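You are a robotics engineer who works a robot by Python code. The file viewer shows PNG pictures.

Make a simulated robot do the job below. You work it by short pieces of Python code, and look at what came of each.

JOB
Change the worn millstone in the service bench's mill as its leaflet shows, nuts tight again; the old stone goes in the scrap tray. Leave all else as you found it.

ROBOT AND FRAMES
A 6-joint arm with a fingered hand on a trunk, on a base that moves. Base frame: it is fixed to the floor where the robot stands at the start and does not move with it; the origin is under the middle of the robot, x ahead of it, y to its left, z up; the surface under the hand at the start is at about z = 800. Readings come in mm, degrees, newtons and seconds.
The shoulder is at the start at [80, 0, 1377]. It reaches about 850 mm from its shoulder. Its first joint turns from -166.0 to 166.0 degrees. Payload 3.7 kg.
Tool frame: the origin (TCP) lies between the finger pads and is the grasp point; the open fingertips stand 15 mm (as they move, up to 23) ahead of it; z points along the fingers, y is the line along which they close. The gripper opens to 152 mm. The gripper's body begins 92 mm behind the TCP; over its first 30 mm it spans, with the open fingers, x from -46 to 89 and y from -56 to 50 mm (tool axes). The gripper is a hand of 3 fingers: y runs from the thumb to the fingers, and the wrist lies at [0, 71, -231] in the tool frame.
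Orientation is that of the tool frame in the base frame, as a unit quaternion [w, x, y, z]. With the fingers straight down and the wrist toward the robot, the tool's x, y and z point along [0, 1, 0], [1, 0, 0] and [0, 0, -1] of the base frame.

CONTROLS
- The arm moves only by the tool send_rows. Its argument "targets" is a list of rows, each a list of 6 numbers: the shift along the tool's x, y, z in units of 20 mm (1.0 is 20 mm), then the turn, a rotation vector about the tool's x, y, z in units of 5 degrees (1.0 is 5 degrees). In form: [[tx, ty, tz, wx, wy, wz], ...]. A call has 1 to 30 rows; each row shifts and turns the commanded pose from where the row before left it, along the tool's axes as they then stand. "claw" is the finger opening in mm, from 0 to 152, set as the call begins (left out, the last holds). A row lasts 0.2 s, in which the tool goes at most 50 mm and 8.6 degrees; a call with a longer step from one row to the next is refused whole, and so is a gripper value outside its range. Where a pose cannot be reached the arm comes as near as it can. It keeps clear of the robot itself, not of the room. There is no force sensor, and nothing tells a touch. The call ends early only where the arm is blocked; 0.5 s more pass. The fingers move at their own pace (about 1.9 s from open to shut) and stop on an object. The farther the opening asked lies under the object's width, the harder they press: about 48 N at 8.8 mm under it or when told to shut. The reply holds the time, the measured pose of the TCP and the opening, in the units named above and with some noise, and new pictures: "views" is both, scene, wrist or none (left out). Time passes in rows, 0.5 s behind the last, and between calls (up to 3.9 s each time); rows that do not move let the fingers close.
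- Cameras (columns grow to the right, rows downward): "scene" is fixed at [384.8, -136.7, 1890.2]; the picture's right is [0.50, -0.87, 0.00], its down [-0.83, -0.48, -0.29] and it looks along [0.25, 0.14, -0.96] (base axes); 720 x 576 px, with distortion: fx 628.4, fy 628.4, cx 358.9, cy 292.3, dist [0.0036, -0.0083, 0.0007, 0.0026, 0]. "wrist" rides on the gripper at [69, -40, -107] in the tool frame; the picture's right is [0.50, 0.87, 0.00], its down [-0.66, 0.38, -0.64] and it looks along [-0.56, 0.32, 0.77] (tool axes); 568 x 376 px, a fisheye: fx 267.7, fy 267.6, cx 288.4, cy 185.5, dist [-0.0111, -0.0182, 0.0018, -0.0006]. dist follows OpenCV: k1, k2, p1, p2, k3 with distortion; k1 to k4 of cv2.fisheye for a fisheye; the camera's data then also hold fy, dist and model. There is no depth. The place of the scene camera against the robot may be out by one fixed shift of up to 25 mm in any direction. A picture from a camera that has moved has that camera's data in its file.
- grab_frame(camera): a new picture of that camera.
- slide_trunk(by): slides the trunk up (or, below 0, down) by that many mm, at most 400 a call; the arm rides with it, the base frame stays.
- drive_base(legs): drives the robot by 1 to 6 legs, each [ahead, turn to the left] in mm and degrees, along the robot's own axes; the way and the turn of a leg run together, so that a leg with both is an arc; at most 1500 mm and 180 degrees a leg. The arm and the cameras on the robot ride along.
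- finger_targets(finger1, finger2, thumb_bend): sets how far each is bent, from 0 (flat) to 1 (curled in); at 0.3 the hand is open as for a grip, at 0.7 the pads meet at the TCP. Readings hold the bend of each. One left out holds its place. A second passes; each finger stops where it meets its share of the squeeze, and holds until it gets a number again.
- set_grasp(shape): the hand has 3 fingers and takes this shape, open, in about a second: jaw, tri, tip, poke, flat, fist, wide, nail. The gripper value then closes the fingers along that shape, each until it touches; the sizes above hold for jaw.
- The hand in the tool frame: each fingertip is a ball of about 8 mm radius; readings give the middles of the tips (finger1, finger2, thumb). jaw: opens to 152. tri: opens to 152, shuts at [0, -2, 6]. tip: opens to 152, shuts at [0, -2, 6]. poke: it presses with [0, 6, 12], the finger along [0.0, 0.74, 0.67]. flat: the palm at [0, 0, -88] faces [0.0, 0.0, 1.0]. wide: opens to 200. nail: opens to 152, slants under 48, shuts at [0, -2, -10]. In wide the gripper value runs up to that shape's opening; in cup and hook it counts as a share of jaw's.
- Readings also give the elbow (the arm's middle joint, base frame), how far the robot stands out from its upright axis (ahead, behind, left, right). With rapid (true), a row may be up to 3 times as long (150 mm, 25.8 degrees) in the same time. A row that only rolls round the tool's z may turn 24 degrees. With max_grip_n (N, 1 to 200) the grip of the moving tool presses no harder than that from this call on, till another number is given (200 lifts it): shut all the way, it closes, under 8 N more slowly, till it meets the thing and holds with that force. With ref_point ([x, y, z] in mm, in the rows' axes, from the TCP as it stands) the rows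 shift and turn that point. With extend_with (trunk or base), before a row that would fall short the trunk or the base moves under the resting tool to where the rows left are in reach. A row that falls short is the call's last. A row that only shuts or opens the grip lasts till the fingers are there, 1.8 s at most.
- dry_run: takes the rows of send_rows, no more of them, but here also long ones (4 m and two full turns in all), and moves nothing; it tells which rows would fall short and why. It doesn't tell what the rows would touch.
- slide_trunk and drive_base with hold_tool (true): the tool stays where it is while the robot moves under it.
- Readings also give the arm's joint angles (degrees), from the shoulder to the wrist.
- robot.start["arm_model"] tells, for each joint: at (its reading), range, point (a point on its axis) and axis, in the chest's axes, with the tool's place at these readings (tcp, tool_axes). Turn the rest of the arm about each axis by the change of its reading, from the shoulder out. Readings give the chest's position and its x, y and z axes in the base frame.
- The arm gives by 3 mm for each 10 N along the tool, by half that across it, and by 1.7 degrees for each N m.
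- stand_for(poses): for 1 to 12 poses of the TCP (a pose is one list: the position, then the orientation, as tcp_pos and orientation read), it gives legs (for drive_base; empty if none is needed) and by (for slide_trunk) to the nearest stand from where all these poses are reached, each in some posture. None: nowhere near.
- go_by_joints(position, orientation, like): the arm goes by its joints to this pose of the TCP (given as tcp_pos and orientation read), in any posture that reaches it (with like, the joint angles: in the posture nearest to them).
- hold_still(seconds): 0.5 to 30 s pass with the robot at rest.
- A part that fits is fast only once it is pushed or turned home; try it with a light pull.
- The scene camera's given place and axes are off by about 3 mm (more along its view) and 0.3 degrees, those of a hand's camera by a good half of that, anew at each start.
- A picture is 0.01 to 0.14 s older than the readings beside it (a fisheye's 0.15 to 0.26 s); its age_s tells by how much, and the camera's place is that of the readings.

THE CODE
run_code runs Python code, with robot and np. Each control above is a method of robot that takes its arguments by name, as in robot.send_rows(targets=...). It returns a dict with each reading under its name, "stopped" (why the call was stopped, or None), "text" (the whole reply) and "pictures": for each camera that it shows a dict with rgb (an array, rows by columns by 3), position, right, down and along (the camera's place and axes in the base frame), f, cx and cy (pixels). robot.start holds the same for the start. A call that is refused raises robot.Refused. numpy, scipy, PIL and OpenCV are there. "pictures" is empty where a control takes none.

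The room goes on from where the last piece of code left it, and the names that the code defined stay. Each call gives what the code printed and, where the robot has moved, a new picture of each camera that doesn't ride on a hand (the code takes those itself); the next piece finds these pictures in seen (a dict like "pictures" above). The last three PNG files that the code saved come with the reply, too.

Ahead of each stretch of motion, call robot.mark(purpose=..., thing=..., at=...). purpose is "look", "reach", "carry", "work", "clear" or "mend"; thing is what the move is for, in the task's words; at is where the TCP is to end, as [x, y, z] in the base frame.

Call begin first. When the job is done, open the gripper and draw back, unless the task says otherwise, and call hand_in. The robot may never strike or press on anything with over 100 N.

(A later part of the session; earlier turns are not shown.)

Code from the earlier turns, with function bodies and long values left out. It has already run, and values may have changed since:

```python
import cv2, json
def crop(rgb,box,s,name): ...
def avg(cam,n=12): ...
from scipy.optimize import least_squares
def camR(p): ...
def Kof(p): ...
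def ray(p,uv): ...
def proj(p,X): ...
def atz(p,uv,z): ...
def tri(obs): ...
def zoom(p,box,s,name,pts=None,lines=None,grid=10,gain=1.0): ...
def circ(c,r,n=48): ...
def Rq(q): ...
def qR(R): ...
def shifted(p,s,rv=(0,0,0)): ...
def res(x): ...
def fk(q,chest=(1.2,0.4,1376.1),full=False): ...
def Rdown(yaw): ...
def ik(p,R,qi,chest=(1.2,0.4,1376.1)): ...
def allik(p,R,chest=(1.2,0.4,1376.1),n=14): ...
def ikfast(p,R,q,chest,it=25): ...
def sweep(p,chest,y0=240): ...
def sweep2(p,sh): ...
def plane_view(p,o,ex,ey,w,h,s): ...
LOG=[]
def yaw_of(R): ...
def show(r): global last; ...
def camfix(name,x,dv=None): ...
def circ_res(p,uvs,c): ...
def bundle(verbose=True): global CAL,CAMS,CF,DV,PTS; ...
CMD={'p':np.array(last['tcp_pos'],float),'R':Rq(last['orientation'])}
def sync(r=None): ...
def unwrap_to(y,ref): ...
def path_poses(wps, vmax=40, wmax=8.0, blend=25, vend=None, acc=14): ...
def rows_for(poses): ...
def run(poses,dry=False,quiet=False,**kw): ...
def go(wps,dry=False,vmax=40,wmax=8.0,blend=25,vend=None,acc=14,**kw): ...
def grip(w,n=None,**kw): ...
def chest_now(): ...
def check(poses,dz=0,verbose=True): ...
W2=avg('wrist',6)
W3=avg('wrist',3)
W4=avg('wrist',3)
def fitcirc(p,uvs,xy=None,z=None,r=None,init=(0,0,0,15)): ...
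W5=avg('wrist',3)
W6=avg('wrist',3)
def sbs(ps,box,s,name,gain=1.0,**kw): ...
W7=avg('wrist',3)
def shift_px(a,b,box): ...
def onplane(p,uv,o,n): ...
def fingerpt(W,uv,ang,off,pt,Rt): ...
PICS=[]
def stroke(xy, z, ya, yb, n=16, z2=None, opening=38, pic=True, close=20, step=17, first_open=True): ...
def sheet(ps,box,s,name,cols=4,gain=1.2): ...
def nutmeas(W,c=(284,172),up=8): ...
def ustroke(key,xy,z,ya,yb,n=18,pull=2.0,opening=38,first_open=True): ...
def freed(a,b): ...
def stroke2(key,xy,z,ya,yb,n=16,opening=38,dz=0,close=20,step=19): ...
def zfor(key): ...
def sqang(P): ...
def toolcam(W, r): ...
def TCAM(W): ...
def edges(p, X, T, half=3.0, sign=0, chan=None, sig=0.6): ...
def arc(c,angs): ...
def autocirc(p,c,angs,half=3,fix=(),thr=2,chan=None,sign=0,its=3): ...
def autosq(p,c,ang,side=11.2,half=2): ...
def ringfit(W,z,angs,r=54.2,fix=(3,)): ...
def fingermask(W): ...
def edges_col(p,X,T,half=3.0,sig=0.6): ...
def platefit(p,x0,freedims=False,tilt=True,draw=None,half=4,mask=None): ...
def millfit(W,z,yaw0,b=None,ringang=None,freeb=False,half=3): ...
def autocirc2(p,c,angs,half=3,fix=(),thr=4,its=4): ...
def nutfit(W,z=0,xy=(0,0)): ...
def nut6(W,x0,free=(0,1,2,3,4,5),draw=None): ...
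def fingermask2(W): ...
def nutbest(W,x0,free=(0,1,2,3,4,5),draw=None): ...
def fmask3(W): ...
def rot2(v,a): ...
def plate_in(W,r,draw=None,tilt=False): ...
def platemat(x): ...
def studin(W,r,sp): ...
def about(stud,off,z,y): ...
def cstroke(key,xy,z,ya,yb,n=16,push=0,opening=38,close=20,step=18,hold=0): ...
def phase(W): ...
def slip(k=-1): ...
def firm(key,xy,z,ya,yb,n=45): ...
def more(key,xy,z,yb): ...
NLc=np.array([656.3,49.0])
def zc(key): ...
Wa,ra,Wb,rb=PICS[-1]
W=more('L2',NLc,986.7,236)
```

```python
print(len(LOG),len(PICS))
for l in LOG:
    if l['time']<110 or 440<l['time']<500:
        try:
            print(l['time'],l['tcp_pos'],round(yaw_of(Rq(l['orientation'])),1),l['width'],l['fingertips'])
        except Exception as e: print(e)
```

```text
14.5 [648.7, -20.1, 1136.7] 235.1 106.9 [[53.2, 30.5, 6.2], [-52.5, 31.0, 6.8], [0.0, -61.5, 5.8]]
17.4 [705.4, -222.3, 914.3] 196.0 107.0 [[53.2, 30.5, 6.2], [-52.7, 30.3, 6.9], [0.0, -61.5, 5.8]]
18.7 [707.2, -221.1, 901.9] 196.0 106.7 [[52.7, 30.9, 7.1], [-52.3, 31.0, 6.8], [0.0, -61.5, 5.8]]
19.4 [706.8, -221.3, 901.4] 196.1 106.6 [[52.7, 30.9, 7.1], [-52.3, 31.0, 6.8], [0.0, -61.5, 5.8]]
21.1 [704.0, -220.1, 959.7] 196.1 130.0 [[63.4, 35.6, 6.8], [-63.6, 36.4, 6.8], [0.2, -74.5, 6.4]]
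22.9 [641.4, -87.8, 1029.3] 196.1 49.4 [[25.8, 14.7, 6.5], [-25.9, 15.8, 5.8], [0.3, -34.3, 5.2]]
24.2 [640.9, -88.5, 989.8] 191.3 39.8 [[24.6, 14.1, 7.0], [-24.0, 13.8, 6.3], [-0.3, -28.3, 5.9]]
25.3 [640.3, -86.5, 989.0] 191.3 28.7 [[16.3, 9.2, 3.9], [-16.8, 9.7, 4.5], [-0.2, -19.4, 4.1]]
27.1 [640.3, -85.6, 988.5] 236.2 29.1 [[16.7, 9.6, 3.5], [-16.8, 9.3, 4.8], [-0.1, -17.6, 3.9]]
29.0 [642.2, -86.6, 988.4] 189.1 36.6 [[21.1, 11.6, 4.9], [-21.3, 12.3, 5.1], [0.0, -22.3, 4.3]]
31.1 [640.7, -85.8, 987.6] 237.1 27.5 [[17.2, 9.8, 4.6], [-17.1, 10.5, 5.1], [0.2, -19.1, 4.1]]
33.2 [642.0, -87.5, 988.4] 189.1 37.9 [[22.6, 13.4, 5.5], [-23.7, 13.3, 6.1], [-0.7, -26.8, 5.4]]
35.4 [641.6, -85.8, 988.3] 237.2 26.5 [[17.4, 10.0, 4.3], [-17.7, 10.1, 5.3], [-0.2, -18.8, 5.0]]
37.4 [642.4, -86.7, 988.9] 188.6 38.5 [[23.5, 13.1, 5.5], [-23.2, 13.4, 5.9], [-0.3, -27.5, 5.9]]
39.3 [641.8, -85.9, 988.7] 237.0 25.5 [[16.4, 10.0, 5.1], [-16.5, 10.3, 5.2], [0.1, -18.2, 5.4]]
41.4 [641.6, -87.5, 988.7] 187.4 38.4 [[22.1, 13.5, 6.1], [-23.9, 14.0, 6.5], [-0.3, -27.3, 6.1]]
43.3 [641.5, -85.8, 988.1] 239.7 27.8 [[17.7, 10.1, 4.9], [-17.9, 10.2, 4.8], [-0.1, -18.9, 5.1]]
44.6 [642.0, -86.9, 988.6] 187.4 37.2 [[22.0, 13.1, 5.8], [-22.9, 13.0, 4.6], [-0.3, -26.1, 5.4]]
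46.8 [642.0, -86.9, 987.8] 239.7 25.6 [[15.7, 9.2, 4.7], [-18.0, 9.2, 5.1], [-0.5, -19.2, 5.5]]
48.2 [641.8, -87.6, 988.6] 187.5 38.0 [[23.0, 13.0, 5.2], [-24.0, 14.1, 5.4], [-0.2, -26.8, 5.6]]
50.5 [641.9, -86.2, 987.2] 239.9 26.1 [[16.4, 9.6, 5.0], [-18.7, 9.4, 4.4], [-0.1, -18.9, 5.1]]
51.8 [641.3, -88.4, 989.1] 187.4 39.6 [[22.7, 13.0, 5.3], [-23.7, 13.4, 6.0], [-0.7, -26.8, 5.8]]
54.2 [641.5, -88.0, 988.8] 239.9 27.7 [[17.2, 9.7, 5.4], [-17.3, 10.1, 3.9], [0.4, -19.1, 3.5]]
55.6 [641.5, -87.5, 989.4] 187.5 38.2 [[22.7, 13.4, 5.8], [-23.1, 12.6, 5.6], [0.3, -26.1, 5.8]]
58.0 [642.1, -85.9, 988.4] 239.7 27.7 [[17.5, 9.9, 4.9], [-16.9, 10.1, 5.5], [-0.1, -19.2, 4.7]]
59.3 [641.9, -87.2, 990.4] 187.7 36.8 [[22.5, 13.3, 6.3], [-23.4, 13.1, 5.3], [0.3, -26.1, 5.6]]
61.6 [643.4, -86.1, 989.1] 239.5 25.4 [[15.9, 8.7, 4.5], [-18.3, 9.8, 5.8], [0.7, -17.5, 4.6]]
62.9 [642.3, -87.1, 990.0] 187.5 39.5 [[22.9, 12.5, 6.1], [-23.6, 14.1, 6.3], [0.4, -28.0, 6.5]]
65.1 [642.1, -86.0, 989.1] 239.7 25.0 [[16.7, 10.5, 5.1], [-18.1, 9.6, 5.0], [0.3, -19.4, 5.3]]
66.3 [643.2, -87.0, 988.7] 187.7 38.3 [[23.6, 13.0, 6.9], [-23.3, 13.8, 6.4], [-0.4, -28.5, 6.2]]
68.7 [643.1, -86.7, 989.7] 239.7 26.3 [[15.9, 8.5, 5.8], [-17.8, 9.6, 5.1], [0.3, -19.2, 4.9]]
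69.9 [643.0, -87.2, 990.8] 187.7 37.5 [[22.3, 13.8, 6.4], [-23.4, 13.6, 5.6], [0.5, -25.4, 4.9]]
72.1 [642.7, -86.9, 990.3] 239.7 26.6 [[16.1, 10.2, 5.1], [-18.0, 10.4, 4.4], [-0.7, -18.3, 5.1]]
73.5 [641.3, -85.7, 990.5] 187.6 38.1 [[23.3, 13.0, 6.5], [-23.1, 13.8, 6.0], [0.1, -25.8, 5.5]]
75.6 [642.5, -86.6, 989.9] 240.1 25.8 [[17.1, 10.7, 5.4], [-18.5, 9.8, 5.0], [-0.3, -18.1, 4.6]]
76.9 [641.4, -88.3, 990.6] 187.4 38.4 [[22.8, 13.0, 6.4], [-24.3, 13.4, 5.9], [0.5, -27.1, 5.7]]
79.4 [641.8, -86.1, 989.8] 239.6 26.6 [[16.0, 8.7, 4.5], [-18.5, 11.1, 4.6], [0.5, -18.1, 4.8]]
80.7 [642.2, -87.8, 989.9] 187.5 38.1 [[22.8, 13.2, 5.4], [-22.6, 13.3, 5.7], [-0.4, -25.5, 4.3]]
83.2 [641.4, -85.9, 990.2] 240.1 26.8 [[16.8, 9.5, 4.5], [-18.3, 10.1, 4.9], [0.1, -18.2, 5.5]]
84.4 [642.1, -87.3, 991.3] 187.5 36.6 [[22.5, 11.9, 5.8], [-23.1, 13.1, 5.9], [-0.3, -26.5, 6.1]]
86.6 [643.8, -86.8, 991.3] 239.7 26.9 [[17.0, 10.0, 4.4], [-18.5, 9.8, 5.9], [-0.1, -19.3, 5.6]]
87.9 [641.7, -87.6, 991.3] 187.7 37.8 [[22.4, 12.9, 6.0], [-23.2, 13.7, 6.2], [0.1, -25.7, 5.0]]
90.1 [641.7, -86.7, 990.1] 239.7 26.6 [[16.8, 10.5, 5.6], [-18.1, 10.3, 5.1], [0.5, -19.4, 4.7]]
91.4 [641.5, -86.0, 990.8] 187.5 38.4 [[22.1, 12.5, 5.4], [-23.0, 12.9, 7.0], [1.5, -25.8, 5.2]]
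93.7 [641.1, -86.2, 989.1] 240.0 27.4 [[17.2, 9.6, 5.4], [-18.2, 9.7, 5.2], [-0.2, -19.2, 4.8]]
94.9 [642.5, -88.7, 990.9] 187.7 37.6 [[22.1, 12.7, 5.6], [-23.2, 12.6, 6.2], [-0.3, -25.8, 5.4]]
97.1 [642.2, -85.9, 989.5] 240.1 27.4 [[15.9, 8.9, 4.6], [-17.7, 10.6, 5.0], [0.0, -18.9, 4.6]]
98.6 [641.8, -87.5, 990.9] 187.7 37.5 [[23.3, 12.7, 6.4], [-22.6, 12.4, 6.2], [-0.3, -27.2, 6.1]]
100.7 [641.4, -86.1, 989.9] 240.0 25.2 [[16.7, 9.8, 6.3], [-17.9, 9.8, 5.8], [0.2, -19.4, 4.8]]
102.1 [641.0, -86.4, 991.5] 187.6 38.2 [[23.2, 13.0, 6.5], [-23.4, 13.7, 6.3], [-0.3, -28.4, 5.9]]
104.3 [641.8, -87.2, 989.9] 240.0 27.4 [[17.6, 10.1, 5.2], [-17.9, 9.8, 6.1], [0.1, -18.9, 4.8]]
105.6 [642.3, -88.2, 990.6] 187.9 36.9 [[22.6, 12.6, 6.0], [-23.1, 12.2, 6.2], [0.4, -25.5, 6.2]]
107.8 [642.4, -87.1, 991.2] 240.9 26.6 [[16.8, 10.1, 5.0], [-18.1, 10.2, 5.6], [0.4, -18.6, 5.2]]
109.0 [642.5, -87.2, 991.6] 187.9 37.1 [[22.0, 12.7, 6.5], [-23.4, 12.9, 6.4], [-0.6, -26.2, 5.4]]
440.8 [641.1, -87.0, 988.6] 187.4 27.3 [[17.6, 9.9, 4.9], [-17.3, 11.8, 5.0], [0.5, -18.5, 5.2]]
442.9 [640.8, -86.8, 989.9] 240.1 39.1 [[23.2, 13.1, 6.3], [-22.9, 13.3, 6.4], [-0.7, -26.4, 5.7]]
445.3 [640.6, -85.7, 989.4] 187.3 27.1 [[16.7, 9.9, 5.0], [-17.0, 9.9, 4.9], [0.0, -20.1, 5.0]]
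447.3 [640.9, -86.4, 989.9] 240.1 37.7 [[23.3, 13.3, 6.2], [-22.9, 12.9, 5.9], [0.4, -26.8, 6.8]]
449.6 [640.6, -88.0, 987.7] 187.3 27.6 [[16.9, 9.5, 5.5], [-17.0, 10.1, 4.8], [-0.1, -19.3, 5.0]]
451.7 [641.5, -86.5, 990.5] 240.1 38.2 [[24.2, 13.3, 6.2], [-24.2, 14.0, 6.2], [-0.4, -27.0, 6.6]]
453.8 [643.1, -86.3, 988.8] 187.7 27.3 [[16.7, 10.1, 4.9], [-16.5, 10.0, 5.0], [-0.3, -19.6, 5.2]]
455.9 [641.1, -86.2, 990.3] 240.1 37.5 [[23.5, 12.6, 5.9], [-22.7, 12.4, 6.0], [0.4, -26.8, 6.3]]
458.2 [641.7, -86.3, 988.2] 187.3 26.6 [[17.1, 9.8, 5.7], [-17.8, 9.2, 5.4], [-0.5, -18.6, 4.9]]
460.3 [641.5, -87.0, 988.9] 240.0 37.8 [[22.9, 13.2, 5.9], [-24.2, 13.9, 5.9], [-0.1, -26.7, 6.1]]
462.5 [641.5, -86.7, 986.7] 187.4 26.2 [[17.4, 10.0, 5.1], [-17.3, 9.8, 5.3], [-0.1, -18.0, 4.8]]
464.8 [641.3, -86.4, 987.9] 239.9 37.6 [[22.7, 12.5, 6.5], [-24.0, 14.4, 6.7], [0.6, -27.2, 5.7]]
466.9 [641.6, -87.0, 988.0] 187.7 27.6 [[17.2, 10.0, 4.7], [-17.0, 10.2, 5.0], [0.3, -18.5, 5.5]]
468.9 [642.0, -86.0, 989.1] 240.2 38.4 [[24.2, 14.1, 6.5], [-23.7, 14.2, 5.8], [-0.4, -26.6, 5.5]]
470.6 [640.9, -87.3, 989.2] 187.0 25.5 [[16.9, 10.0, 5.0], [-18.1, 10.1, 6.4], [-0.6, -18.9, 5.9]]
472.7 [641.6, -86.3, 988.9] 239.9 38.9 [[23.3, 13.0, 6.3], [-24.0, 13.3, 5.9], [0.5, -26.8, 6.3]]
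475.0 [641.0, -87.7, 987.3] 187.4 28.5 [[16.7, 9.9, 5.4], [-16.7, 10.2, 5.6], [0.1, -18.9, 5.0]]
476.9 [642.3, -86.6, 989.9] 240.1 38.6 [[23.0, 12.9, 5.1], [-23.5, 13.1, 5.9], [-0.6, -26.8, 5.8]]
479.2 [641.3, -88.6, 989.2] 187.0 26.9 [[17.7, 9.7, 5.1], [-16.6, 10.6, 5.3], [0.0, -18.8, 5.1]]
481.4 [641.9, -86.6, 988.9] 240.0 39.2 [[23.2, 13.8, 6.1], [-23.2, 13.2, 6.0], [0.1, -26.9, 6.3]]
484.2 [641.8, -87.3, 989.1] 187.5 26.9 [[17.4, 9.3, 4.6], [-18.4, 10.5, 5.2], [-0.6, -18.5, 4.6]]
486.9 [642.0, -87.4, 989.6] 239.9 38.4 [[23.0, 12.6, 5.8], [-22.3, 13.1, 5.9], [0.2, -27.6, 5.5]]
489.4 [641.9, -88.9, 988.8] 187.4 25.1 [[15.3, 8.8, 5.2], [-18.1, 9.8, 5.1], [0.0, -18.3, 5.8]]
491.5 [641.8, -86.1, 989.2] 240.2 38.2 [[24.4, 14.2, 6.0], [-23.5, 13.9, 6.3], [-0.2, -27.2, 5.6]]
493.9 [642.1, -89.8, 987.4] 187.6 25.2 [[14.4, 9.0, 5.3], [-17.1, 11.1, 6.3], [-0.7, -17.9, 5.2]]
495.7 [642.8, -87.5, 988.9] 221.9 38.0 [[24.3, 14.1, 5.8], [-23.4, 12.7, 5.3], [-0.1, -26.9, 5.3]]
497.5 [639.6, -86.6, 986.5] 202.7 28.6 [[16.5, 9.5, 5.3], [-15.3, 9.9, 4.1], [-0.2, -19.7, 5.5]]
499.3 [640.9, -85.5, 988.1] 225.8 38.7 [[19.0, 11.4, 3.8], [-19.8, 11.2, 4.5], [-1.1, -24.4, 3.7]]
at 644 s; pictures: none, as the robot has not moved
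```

```python
print(len(PICS))
for i,pp in enumerate(PICS):
    try:
        Wa,ra,Wb,rb=pp
        t=rb['time']
        if t<45 or 150<t<200 or 485<t<505 or t>625:
            ha,hb=yaw_of(Rq(ra['orientation'])),yaw_of(Rq(rb['orientation']))
            pa,pb=phase(Wa),phase(Wb)
            print(i,t,round(ha,1),round(hb,1),'phase',pa,pb,'slip',(pb-pa+15)%30-15,'world',round((pa+ha)%30,1),round((pb+hb)%30,1),rb['fingertips'])
    except Exception as e: print(i,len(pp),e)
for l in LOG:
    if 497<l['time']<510: print(l['time'],l['tcp_pos'],round(yaw_of(Rq(l['orientation'])),1),l['width'],l['fingertips'])
```

```text
119
0 31.1 189.1 237.1 phase 5.0 7.0 slip 2.0 world 14.1 4.1 [[17.2, 9.8, 4.6], [-17.1, 10.5, 5.1], [0.2, -19.1, 4.1]]
1 35.4 189.1 237.2 phase 23.0 24.5 slip 1.5 world 2.1 21.7 [[17.4, 10.0, 4.3], [-17.7, 10.1, 5.3], [-0.2, -18.8, 5.0]]
2 39.3 188.6 237.0 phase 7.0 10.0 slip 3.0 world 15.6 7.0 [[16.4, 10.0, 5.1], [-16.5, 10.3, 5.2], [0.1, -18.2, 5.4]]
3 43.3 187.4 239.7 phase 23.0 28.5 slip 5.5 world 0.4 28.2 [[17.7, 10.1, 4.9], [-17.9, 10.2, 4.8], [-0.1, -18.9, 5.1]]
31 4 'NoneType' object is not subscriptable
32 159.4 236.2 292.0 phase 25.5 29.0 slip 3.5 world 21.7 21.0 [[17.5, 10.2, 5.5], [-17.8, 10.0, 4.3], [0.4, -19.8, 4.9]]
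33 163.4 235.9 292.3 phase 19.5 23.5 slip 4.0 world 15.4 15.8 [[16.8, 9.8, 6.0], [-16.8, 10.0, 4.6], [-0.1, -20.0, 5.4]]
34 167.6 236.0 292.1 phase 17.0 18.0 slip 1.0 world 13.0 10.1 [[17.0, 9.6, 4.8], [-16.6, 10.6, 4.7], [0.3, -19.7, 5.4]]
35 172.3 235.7 293.4 phase 15.0 15.0 slip 0.0 world 10.7 8.4 [[17.2, 9.0, 5.2], [-17.3, 10.1, 5.1], [0.1, -20.2, 4.7]]
36 176.9 235.6 293.3 phase 11.5 10.5 slip -1.0 world 7.1 3.8 [[17.4, 9.9, 4.7], [-16.9, 9.7, 5.1], [0.1, -20.0, 4.7]]
37 182.2 235.7 293.5 phase 7.0 8.0 slip 1.0 world 2.7 1.5 [[17.7, 9.7, 5.8], [-16.3, 9.8, 4.8], [0.3, -20.0, 4.8]]
38 186.6 235.6 293.5 phase 1.0 4.0 slip 3.0 world 26.6 27.5 [[17.2, 9.7, 5.4], [-17.1, 9.9, 4.4], [0.7, -20.5, 4.2]]
39 191.2 235.3 293.2 phase 29.0 1.5 slip 2.5 world 24.3 24.7 [[16.6, 9.9, 6.1], [-17.4, 9.6, 5.0], [0.8, -19.7, 4.6]]
40 195.6 235.4 293.2 phase 22.5 28.0 slip 5.5 world 17.9 21.2 [[17.5, 10.4, 5.1], [-15.7, 8.6, 5.5], [-0.4, -19.9, 5.3]]
86 489.4 239.9 187.4 phase 0.5 3.5 slip 3.0 world 0.4 10.9 [[15.3, 8.8, 5.2], [-18.1, 9.8, 5.1], [0.0, -18.3, 5.8]]
87 493.9 240.2 187.6 phase 14.0 21.5 slip 7.5 world 14.2 29.1 [[14.4, 9.0, 5.3], [-17.1, 11.1, 6.3], [-0.7, -17.9, 5.2]]
88 497.5 221.9 202.7 phase 25.0 23.5 slip -1.5 world 6.9 16.2 [[16.5, 9.5, 5.3], [-15.3, 9.9, 4.1], [-0.2, -19.7, 5.5]]
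89 501.3 225.8 202.7 phase 3.0 10.0 slip 7.0 world 18.8 2.7 [[15.0, 7.7, 4.9], [-17.6, 10.9, 4.9], [0.0, -17.3, 5.0]]
115 627.9 292.3 235.3 phase 29.5 27.0 slip -2.5 world 21.8 22.3 [[17.2, 11.1, 4.8], [-17.5, 9.5, 5.3], [0.9, -18.9, 5.1]]
116 632.2 292.5 235.6 phase 5.5 7.5 slip 2.0 world 28.0 3.1 [[16.0, 8.4, 4.5], [-17.4, 11.3, 4.6], [0.2, -17.5, 5.3]]
117 636.6 292.7 235.7 phase 16.0 10.5 slip -5.5 world 8.7 6.2 [[16.9, 9.2, 4.4], [-17.2, 10.1, 5.3], [-0.1, -20.7, 4.5]]
118 641.0 288.2 266.7 phase 22.5 24.5 slip 2.0 world 10.7 21.2 [[14.6, 9.2, 4.9], [-15.8, 8.9, 5.5], [-0.4, -20.5, 5.0]]
497.5 [639.6, -86.6, 986.5] 202.7 28.6 [[16.5, 9.5, 5.3], [-15.3, 9.9, 4.1], [-0.2, -19.7, 5.5]]
499.3 [640.9, -85.5, 988.1] 225.8 38.7 [[19.0, 11.4, 3.8], [-19.8, 11.2, 4.5], [-1.1, -24.4, 3.7]]
501.3 [643.5, -88.8, 988.0] 202.7 24.0 [[15.0, 7.7, 4.9], [-17.6, 10.9, 4.9], [0.0, -17.3, 5.0]]
502.2 [642.5, -90.9, 988.8] 188.9 24.7 [[14.3, 8.7, 5.3], [-19.6, 10.7, 5.2], [0.0, -17.3, 5.0]]
504.4 [641.9, -87.3, 987.7] 230.0 39.1 [[24.6, 14.5, 5.8], [-24.0, 13.6, 6.2], [0.4, -27.7, 6.1]]
506.7 [638.5, -87.8, 988.1] 205.2 25.7 [[16.0, 8.9, 4.0], [-15.3, 9.0, 5.2], [-0.2, -20.4, 5.1]]
508.0 [641.5, -87.7, 1012.0] 203.8 43.1 [[25.3, 15.4, 5.5], [-26.6, 14.8, 5.3], [0.4, -29.6, 6.4]]
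at 644 s; pictures: none, as the robot has not moved
```

```python
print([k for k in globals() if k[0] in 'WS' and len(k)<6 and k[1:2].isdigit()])
robot.mark(purpose="clear",thing="left nut, now tight",at=[656.3,47.0,1036.0])
P=np.r_[NLc,986.7]
run([(P,236.0),(P+[0,0,3],236.0),(P+[0,0,12],236.0),(P+[0,0,28],235.5),(P+[0,-2,49],234.0)],claw=42)
Wn=avg('wrist',3)
robot.mark(purpose="reach",thing="hopper",at=[706,-221.5,901.5])
wp=[(664,-10,1050,228),(680,-130,1046,210),(706,-221.5,1000,196),(706,-221.5,960,196)]
ps=path_poses(wp,40,8.0,30,None,14); print(len(ps)); run(ps,dry=True)
run(ps,claw=130)
WH=avg('wrist',5)
zoom(Wn,(134,60,434,300),3,'nl.png'); zoom(WH,(0,0,568,376),2,'h.png')
```

```text
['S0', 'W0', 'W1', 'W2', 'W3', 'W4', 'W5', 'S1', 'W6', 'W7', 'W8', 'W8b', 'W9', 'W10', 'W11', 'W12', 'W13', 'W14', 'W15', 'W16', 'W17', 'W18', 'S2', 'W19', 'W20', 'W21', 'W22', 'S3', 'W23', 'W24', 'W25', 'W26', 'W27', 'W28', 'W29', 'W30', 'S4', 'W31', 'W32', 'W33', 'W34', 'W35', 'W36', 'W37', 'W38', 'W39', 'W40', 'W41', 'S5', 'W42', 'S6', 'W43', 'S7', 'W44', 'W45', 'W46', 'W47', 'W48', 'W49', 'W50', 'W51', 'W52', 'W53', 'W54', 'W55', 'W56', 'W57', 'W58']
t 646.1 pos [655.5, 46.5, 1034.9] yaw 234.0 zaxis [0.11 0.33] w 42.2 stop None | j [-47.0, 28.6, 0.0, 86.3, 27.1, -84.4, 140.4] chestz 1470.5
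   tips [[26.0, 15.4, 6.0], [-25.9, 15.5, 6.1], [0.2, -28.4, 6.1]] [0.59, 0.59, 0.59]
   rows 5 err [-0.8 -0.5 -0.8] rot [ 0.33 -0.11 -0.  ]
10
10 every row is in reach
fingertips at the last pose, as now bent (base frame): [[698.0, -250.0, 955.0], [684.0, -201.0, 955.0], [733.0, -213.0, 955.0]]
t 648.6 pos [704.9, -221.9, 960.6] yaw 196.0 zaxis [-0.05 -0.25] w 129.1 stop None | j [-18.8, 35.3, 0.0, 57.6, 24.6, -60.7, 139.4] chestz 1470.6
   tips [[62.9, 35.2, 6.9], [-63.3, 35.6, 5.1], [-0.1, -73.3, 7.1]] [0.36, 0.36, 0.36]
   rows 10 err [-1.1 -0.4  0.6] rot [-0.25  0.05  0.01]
at 649 s; pictures: scene, nl.png, h.png
```

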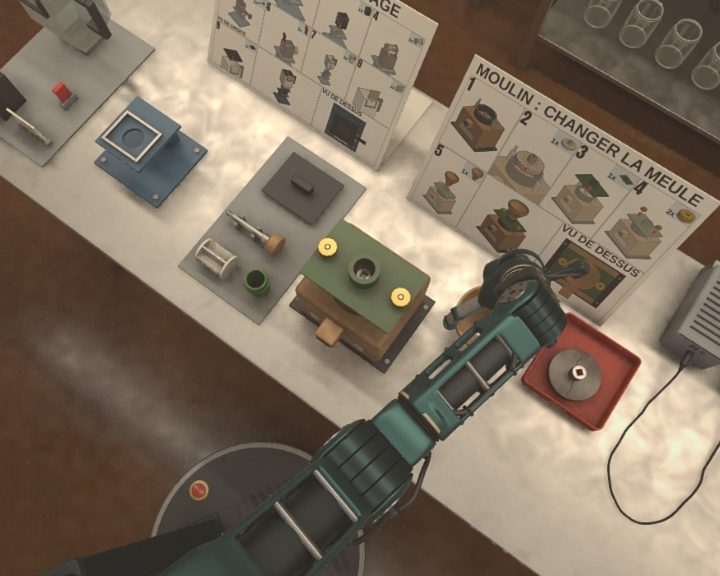

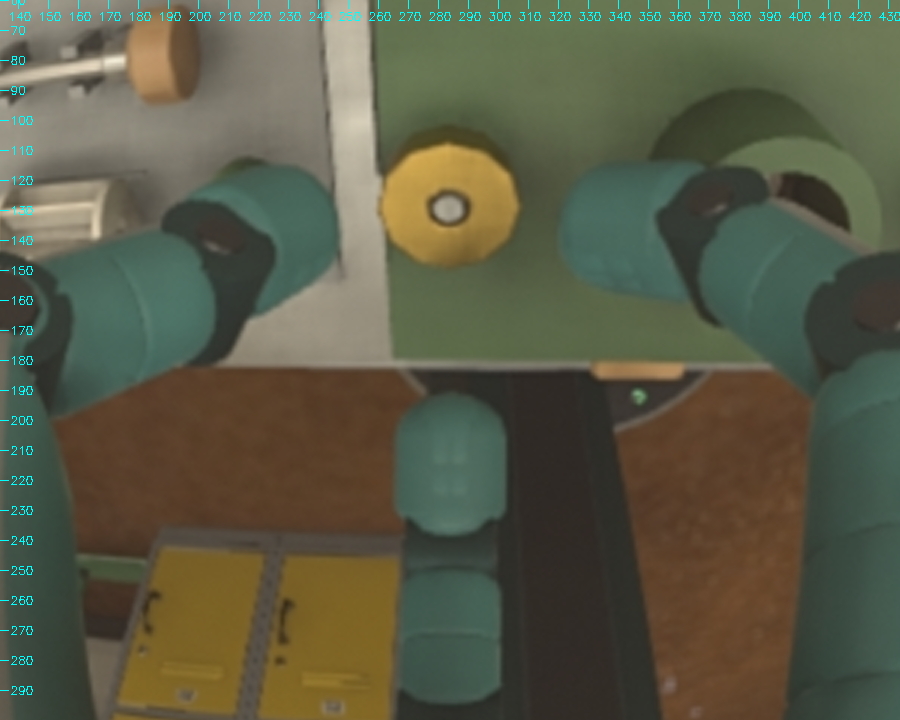

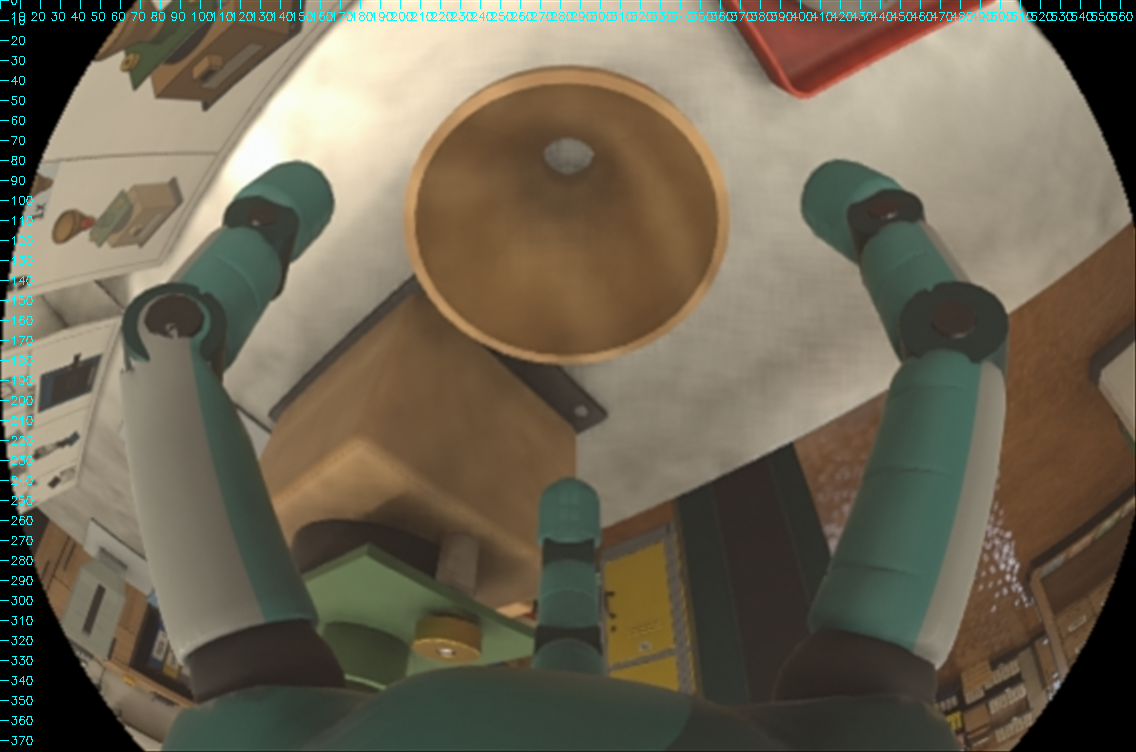

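```python
zoom(W3,(0,0,568,376),2,'w3.png'); zoom(W4,(0,0,568,376),2,'w4.png'); zoom(W5,(0,0,568,376),2,'w5.png')
for w in [W2,W3,W4,W5,W6,W7]: print(w['position'])
```

```text
[ 724.9  -28.9 1246.2]
[ 727.2  -27.4 1192. ]
[ 727.   -28.3 1242.4]
[ 763.8 -278.1 1018.2]
[ 763.  -278.7 1006.9]
[ 762.4 -278.1 1006.6]
at 649 s; pictures: w3.png, w4.png, w5.png
```

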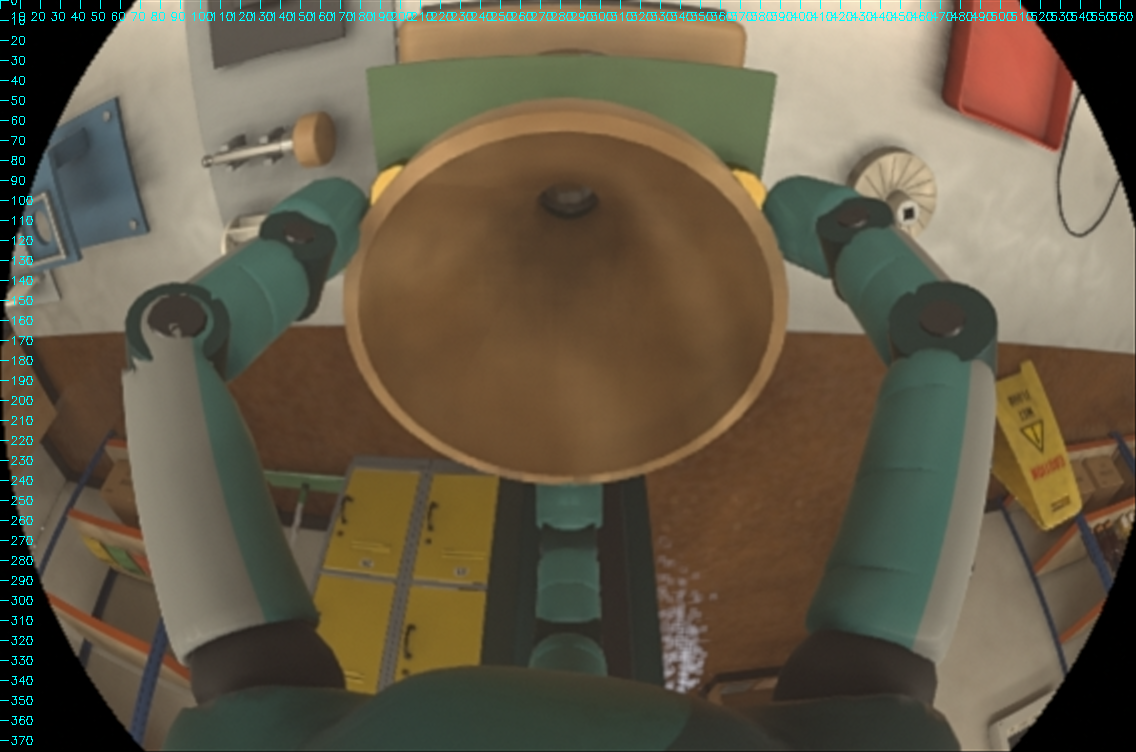

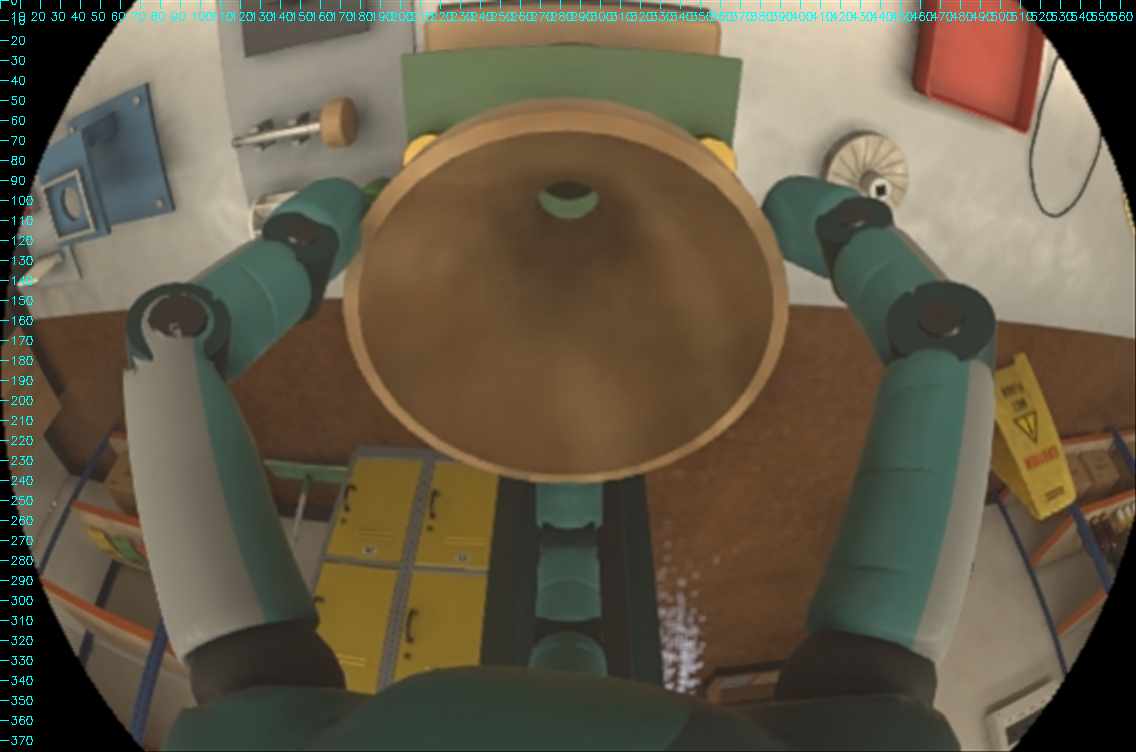

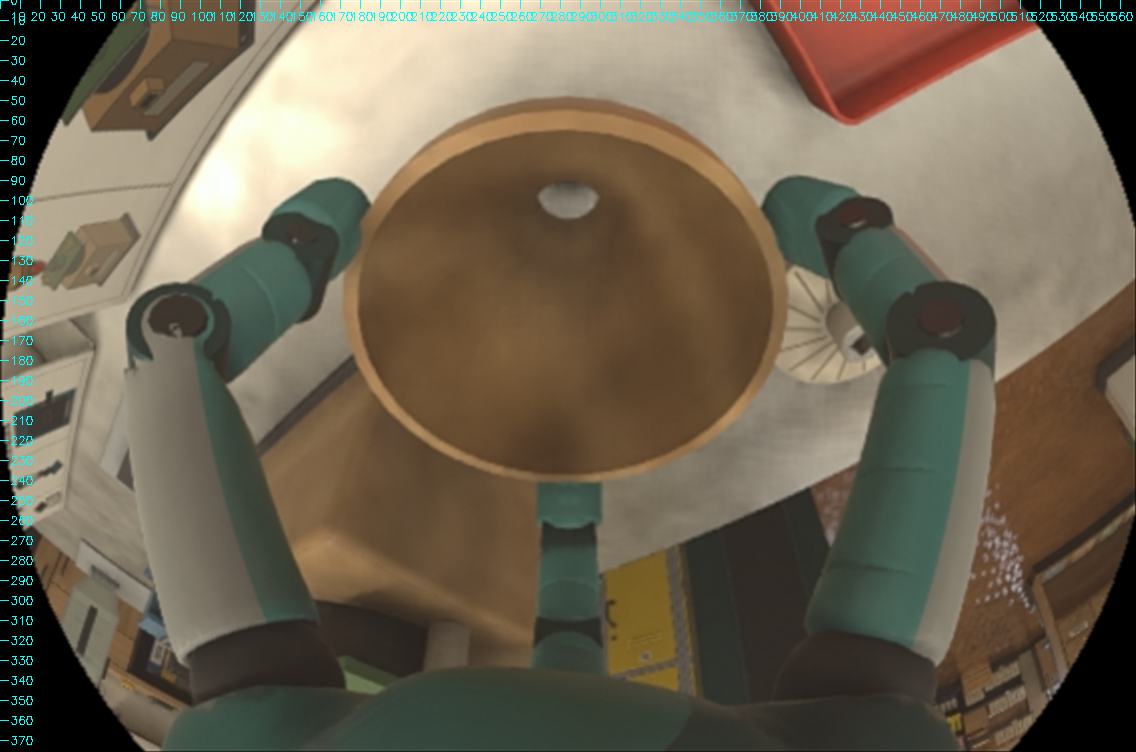

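```python
def rim_in(W,pts,r=None):
    t=TCAM(W)
    c,_=fitcirc(t,np.array(pts,float),z=None if r else 0.0,r=r,init=(0,0,-30,51))
    c,e,n=autocirc2(t,c,np.arange(0,360,4),half=2.5,fix=(3,) if r else (2,))
    return c,e,n
pg=[(179,150),(386,150),(284,65.5),(284,237),(200,105),(367,105)]
for w in (W3,W4,W5,W6,W7):
    print(rim_in(w,pg))
r0=rim_in(W5,pg)[0][3]
ph=[(207.5,112),(358,112),(284,41),(284,177),(225,70),(340,70)]
c,e,n=rim_in(WH,ph,r0); print(c,e,n)
# neck hole
t=TCAM(WH)
zoom(t,(190,20,380,200),4,'h.png',lines=[circ(c[:3],c[3])])
```

```text
(array([-1.12,  0.34,  0.  , 52.56]), 0.12, 90)
(array([-1.23,  0.67,  0.  , 52.36]), 0.19, 89)
(array([-1.41,  0.72,  0.  , 52.38]), 0.2, 90)
(array([-1.41,  0.74,  0.  , 52.39]), 0.2, 90)
(array([-1.12,  0.34,  0.  , 52.63]), 0.1, 89)
[ -2.14   0.53 -60.01  52.38] 0.1 90
at 649 s; pictures: h.png
```

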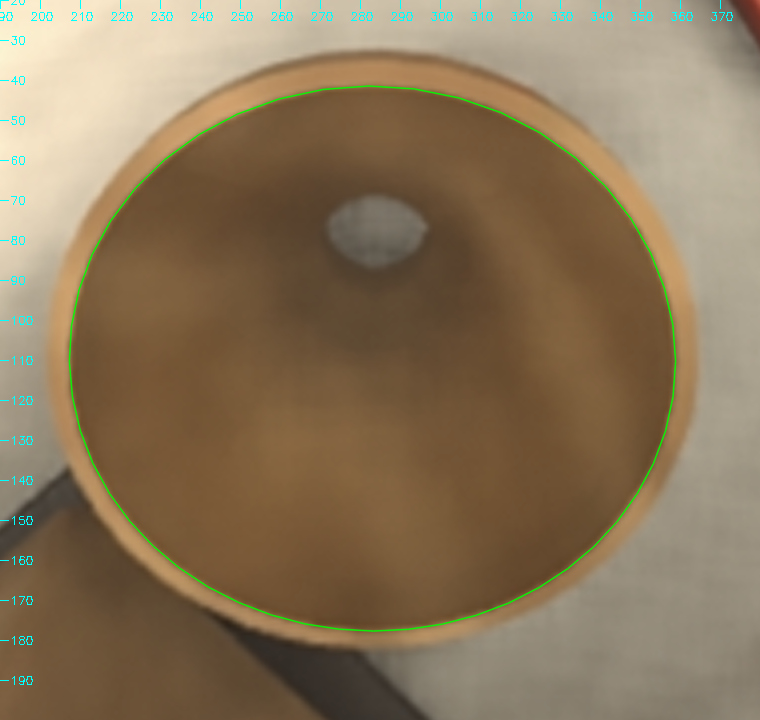

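```python
robot.mark(purpose="reach",thing="hopper",at=[706.5,-221.2,901.2])
go([(706.5,-221.2,901.2,196)],vmax=25,vend=5)
W=avg('wrist',3); print(rim_in(W,pg,r0))
r=run([(CMD['p'].copy(),CMD['R'].copy())]*2,claw=95,max_grip_n=14)
WG=avg('wrist',5); print(rim_in(WG,pg,r0))
zoom(WG,(140,30,430,270),3,'g.png'); zoom(W7,(140,30,430,270),3,'g0.png')
```

```text
t 649.7 pos [705.7, -221.0, 901.5] yaw 196.1 zaxis [-0.05 -0.25] w 129.1 stop None | j [-19.0, 39.4, 0.0, 36.8, 30.3, -45.7, 130.0] chestz 1470.6
   tips [[62.9, 35.2, 6.9], [-63.3, 35.6, 5.1], [-0.1, -73.3, 7.1]] [0.36, 0.36, 0.36]
   rows 4 err [-0.8  0.2  0.3] rot [-0.25  0.05  0.1 ]
(array([-1.68,  1.5 , -0.17, 52.38]), 0.5, 53)
t 651.2 pos [705.4, -221.1, 902.0] yaw 196.1 zaxis [ 0.02 -0.16] w 103.9 stop None | j [-19.0, 39.2, 0.0, 37.3, 30.2, -45.9, 130.1] chestz 1470.6
   tips [[51.6, 30.3, 5.3], [-51.4, 29.3, 6.3], [0.0, -64.2, 7.2]] [0.43, 0.43, 0.43]
   rows 2 err [-1.1  0.1  0.8] rot [-0.16 -0.02  0.1 ]
(array([-3.63,  0.85, -0.42, 52.38]), 0.29, 89)
at 651 s; pictures: scene, g.png, g0.png
```

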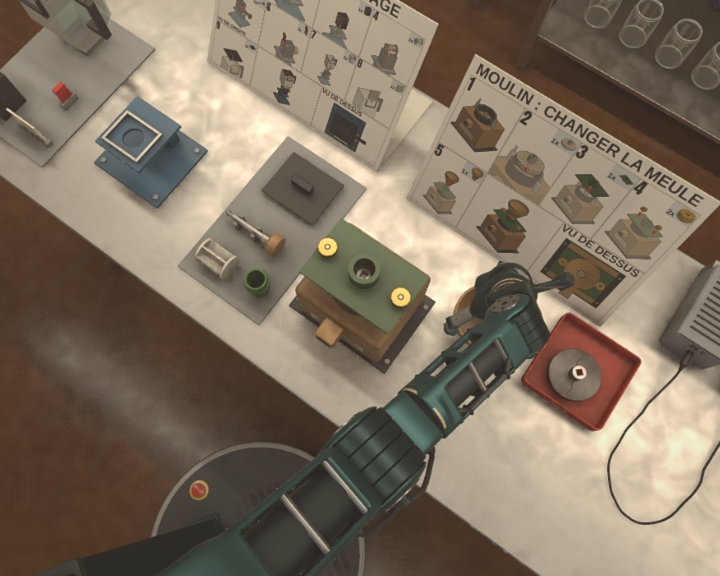

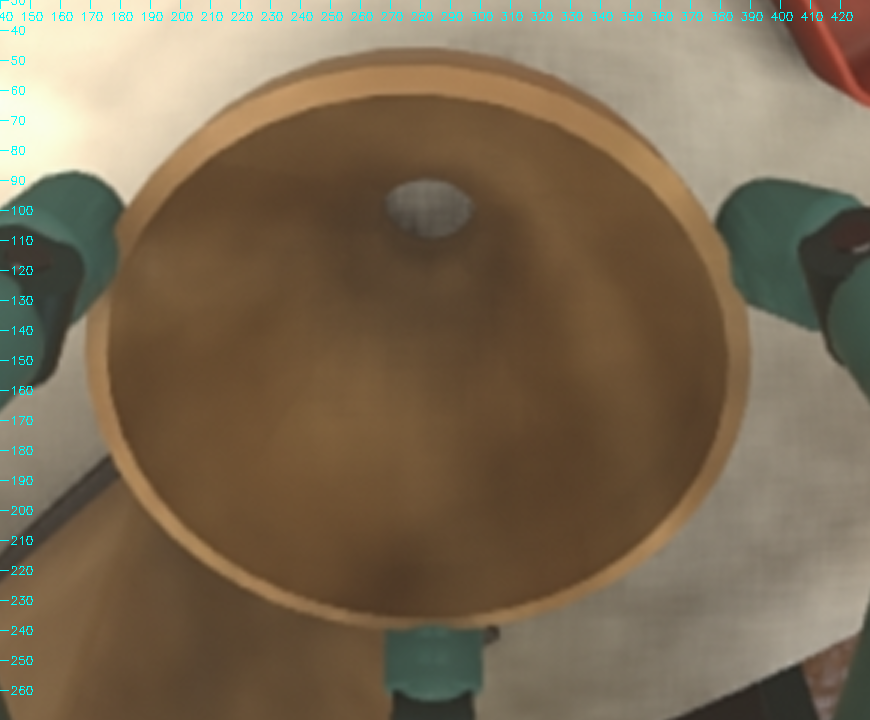

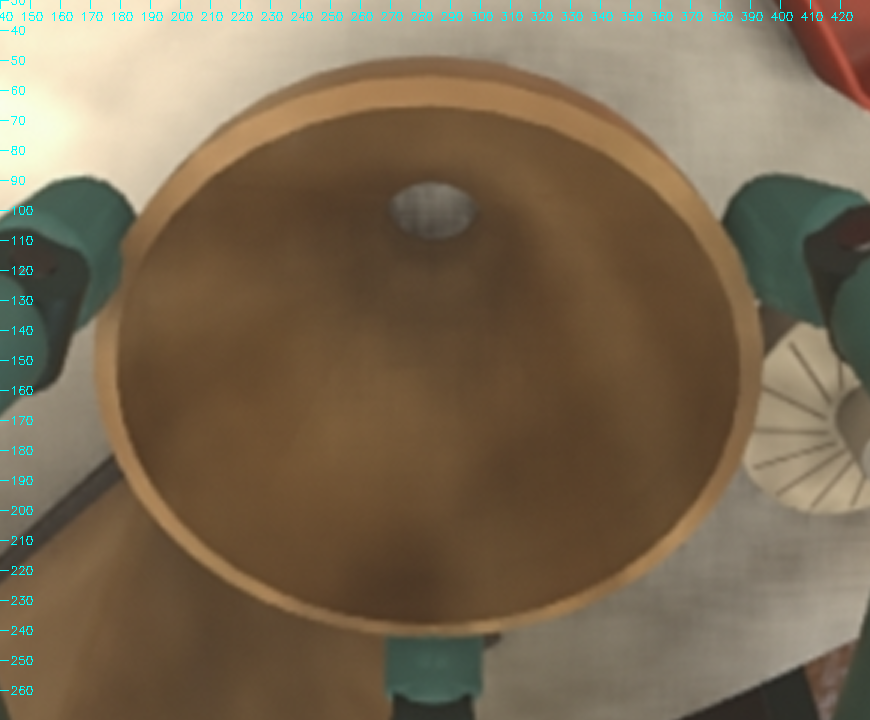

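```python
robot.mark(purpose="carry",thing="hopper, back into the cover plate's collar",at=[648.6,-20.0,1086])
wp=[(706.5,-221.2,930,196),(703,-214,1060,201),(692,-175,1126,209),(648.6,-20.0,1130,235),(648.6,-20.0,1114,235)]
ps=path_poses(wp,34,8.0,25,5,12); print(len(ps)); run(ps,dry=True)
run(ps+[ps[-1]])
WA=avg('wrist',6); print(rim_in(WA,pg,r0))
zoom(WA,(140,10,430,270),3,'g.png'); zoom(W4,(140,10,430,270),3,'g0.png')
```

```text
15
15 every row is in reach
fingertips at the last pose, as now bent (base frame): [[672.0, -73.0, 1109.0], [590.0, -14.0, 1109.0], [685.0, 33.0, 1108.0]]
t 655.1 pos [648.4, -18.9, 1116.1] yaw 234.8 zaxis [0.03 0.11] w 103.8 stop None | j [-38.4, 32.5, 0.0, 98.3, 32.1, -102.2, 141.3] chestz 1470.5
   tips [[51.6, 30.3, 5.3], [-51.4, 29.3, 6.3], [0.0, -64.2, 7.2]] [0.43, 0.43, 0.43]
   rows 16 err [-0.2  1.1  2.1] rot [ 0.11 -0.03 -0.17]
(array([-0.44,  0.85,  1.16, 52.38]), 0.41, 48)
at 655 s; pictures: scene, g.png, g0.png
```

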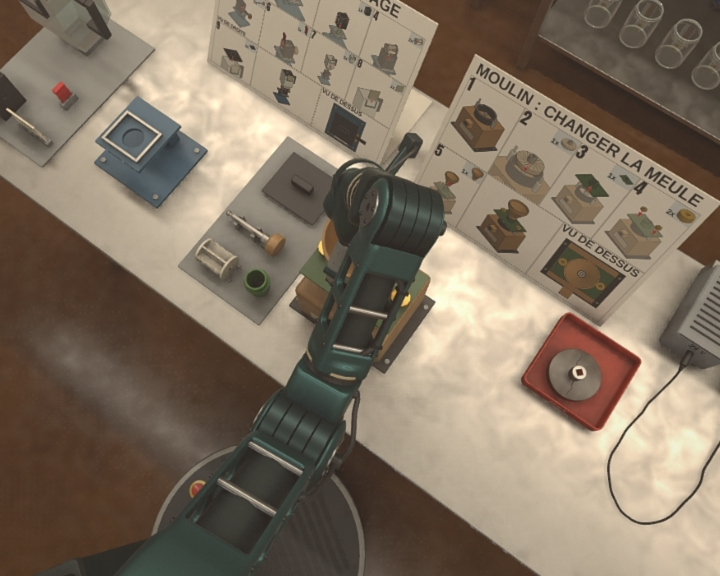

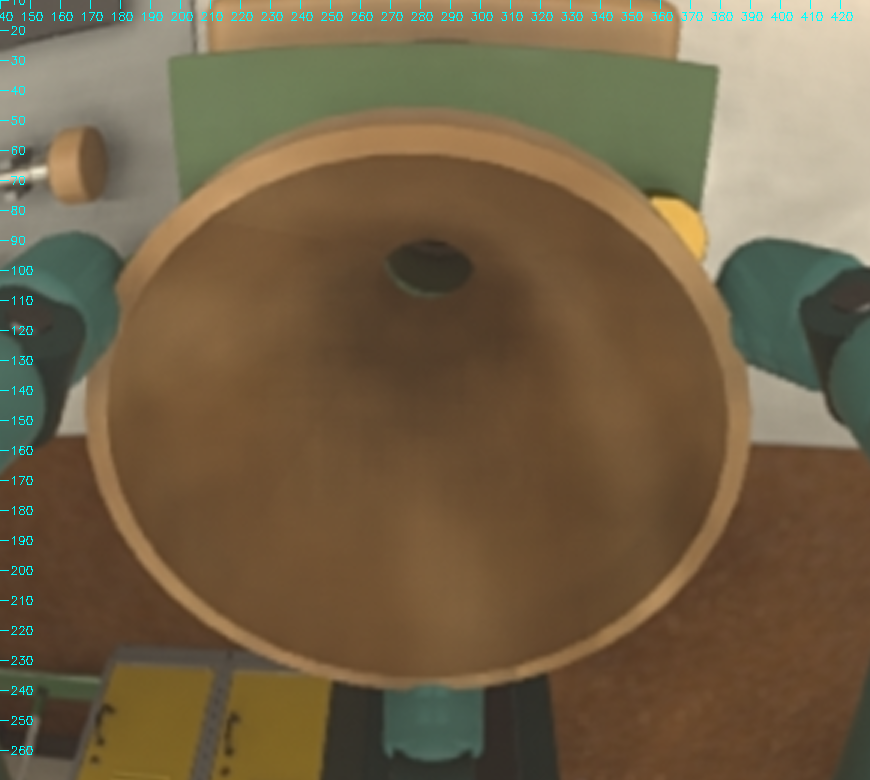

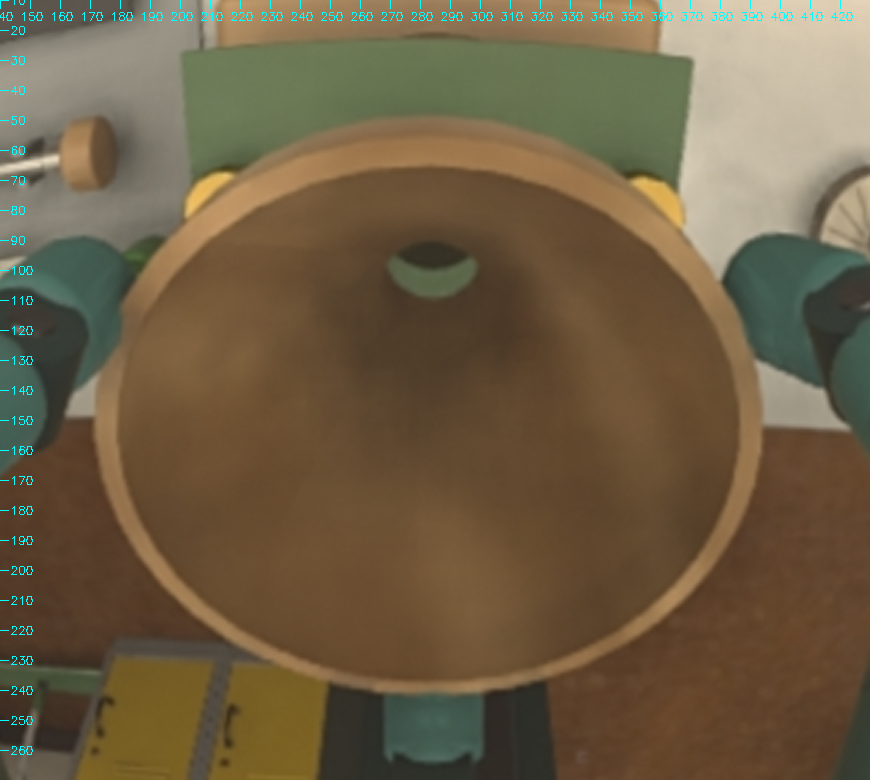

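```python
def plate_ref(W,cl,cr,zguess,fixw=None):
    t=TCAM(W)
    A=atz(t,np.array(cl,float),zguess); B=atz(t,np.array(cr,float),zguess)
    u=(B-A)/np.linalg.norm(B-A); v=np.array([-u[1],u[0],0]); 
    if np.dot(v,-(A+B)/2*[1,1,0])<0: v=-v
    segs=[(A+6*u,B-6*u),(A+4*v,A+30*v),(B+4*v,B+30*v)]
    Es=[]
    for P,Q in segs:
        s=np.linspace(0,1,25)[:,None]; X=P+(Q-P)*s; T=np.tile((Q-P)/np.linalg.norm(Q-P),(25,1))
        E,st=edges_col(t,X,T,2.5); Es.append(E[st>3])
    def res(x):
        z=x[3] if fixw else zguess; w=fixw if fixw else x[3]
        uu=np.array([np.cos(x[2]),np.sin(x[2])]); vv=np.array([-uu[1],uu[0]])
        Ps=[atz(t,E,z)[:,:2]-x[:2] for E in Es]
        return np.r_[Ps[0]@vv,Ps[1]@uu+w/2,Ps[2]@uu-w/2]
    x0=np.r_[((A+B)/2)[:2],np.arctan2(u[1],u[0]),zguess if fixw else np.linalg.norm(B-A)]
    so=least_squares(res,x0,loss='soft_l1',f_scale=0.2); x=so.x
    return x[:2],np.degrees(x[2]),x[3],np.median(np.abs(so.fun)),v[:2]
def neck(W):
    up=8;x0,y0=262,84
    im=cv2.warpAffine(W['rgb'],np.array([[up,0,-x0*up],[0,up,-y0*up]],float),(44*up,32*up),flags=cv2.INTER_CUBIC).astype(float)
    d=(im[...,0]-im[...,1])/(im.sum(2)+1)
    m=d<0.5*(np.median(d)+np.percentile(d,8))
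    n,l,stt,cen=cv2.connectedComponentsWithStats(m.astype(np.uint8)); k=1+np.argmax(stt[1:,4])
    return cen[k]/up+[x0,y0],stt[k]/up+[x0,y0,0,0,0]
r3=plate_ref(W3,(183.5,34.5),(388,37),971-1086.0); print('W3',r3)
w=r3[2]
print('W4',plate_ref(W4,(200.7,27.3),(370.5,29.7),971-1136.,w))
print('WA',plate_ref(WA,(196.3,29.3),(379,32.3),971-1115.,w))
for nm,W in (('W3',W3),('W4',W4),('W5',W5),('WG',WG),('WA',WA)):
    c,b=neck(W); print(nm,c,b[:4],atz(TCAM(W),c,-92.0))
pg2=[(176,148),(382,148),(277,61.5),(283,235),(197,103),(363,103)]
print(rim_in(WA,pg2,r0), rim_in(W3,pg,r0))
zoom(WA,(255,78,311,120),12,'g.png',gain=2); zoom(W4,(255,78,311,120),12,'g0.png',gain=2);zoom(W3,(255,78,311,120),12,'g3.png',gain=2)
```

```text
W3 (array([-29.22,  49.67]), np.float64(29.098288561158974), np.float64(170.248819727929), np.float64(0.05440410006188942), array([ 0.49, -0.87]))
W4 (array([-29.44,  49.23]), np.float64(28.998204092190832), np.float64(-165.03665117841922), np.float64(0.0661518229063641), array([ 0.48, -0.87]))
WA (array([-27.57,  50.55]), np.float64(29.026802750016206), np.float64(-144.26746716318524), np.float64(0.07584904318295571), array([ 0.49, -0.87]))
W3 [284.31 101.62] [270.    93.12  28.12  17.38] [ -0.88  -0.31 -92.  ]
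W4 [284.06 101.05] [269.12  92.25  30.    17.25] [ -1.28   0.01 -92.  ]
W5 [283.81 100.03] [268.75  91.    30.5   18.75] [ -1.89   0.69 -92.  ]
WG [282.91  99.28] [268.5   89.62  29.    20.12] [ -2.82   0.89 -92.  ]
WA [282.15 100.26] [267.88  91.12  29.12  18.75] [ -2.92  -0.14 -92.  ]
(array([-3.66,  0.89, -0.51, 52.38]), 0.21, 89) (array([-1.24,  0.58,  0.35, 52.38]), 0.12, 90)
at 655 s; pictures: g.png, g0.png, g3.png
```

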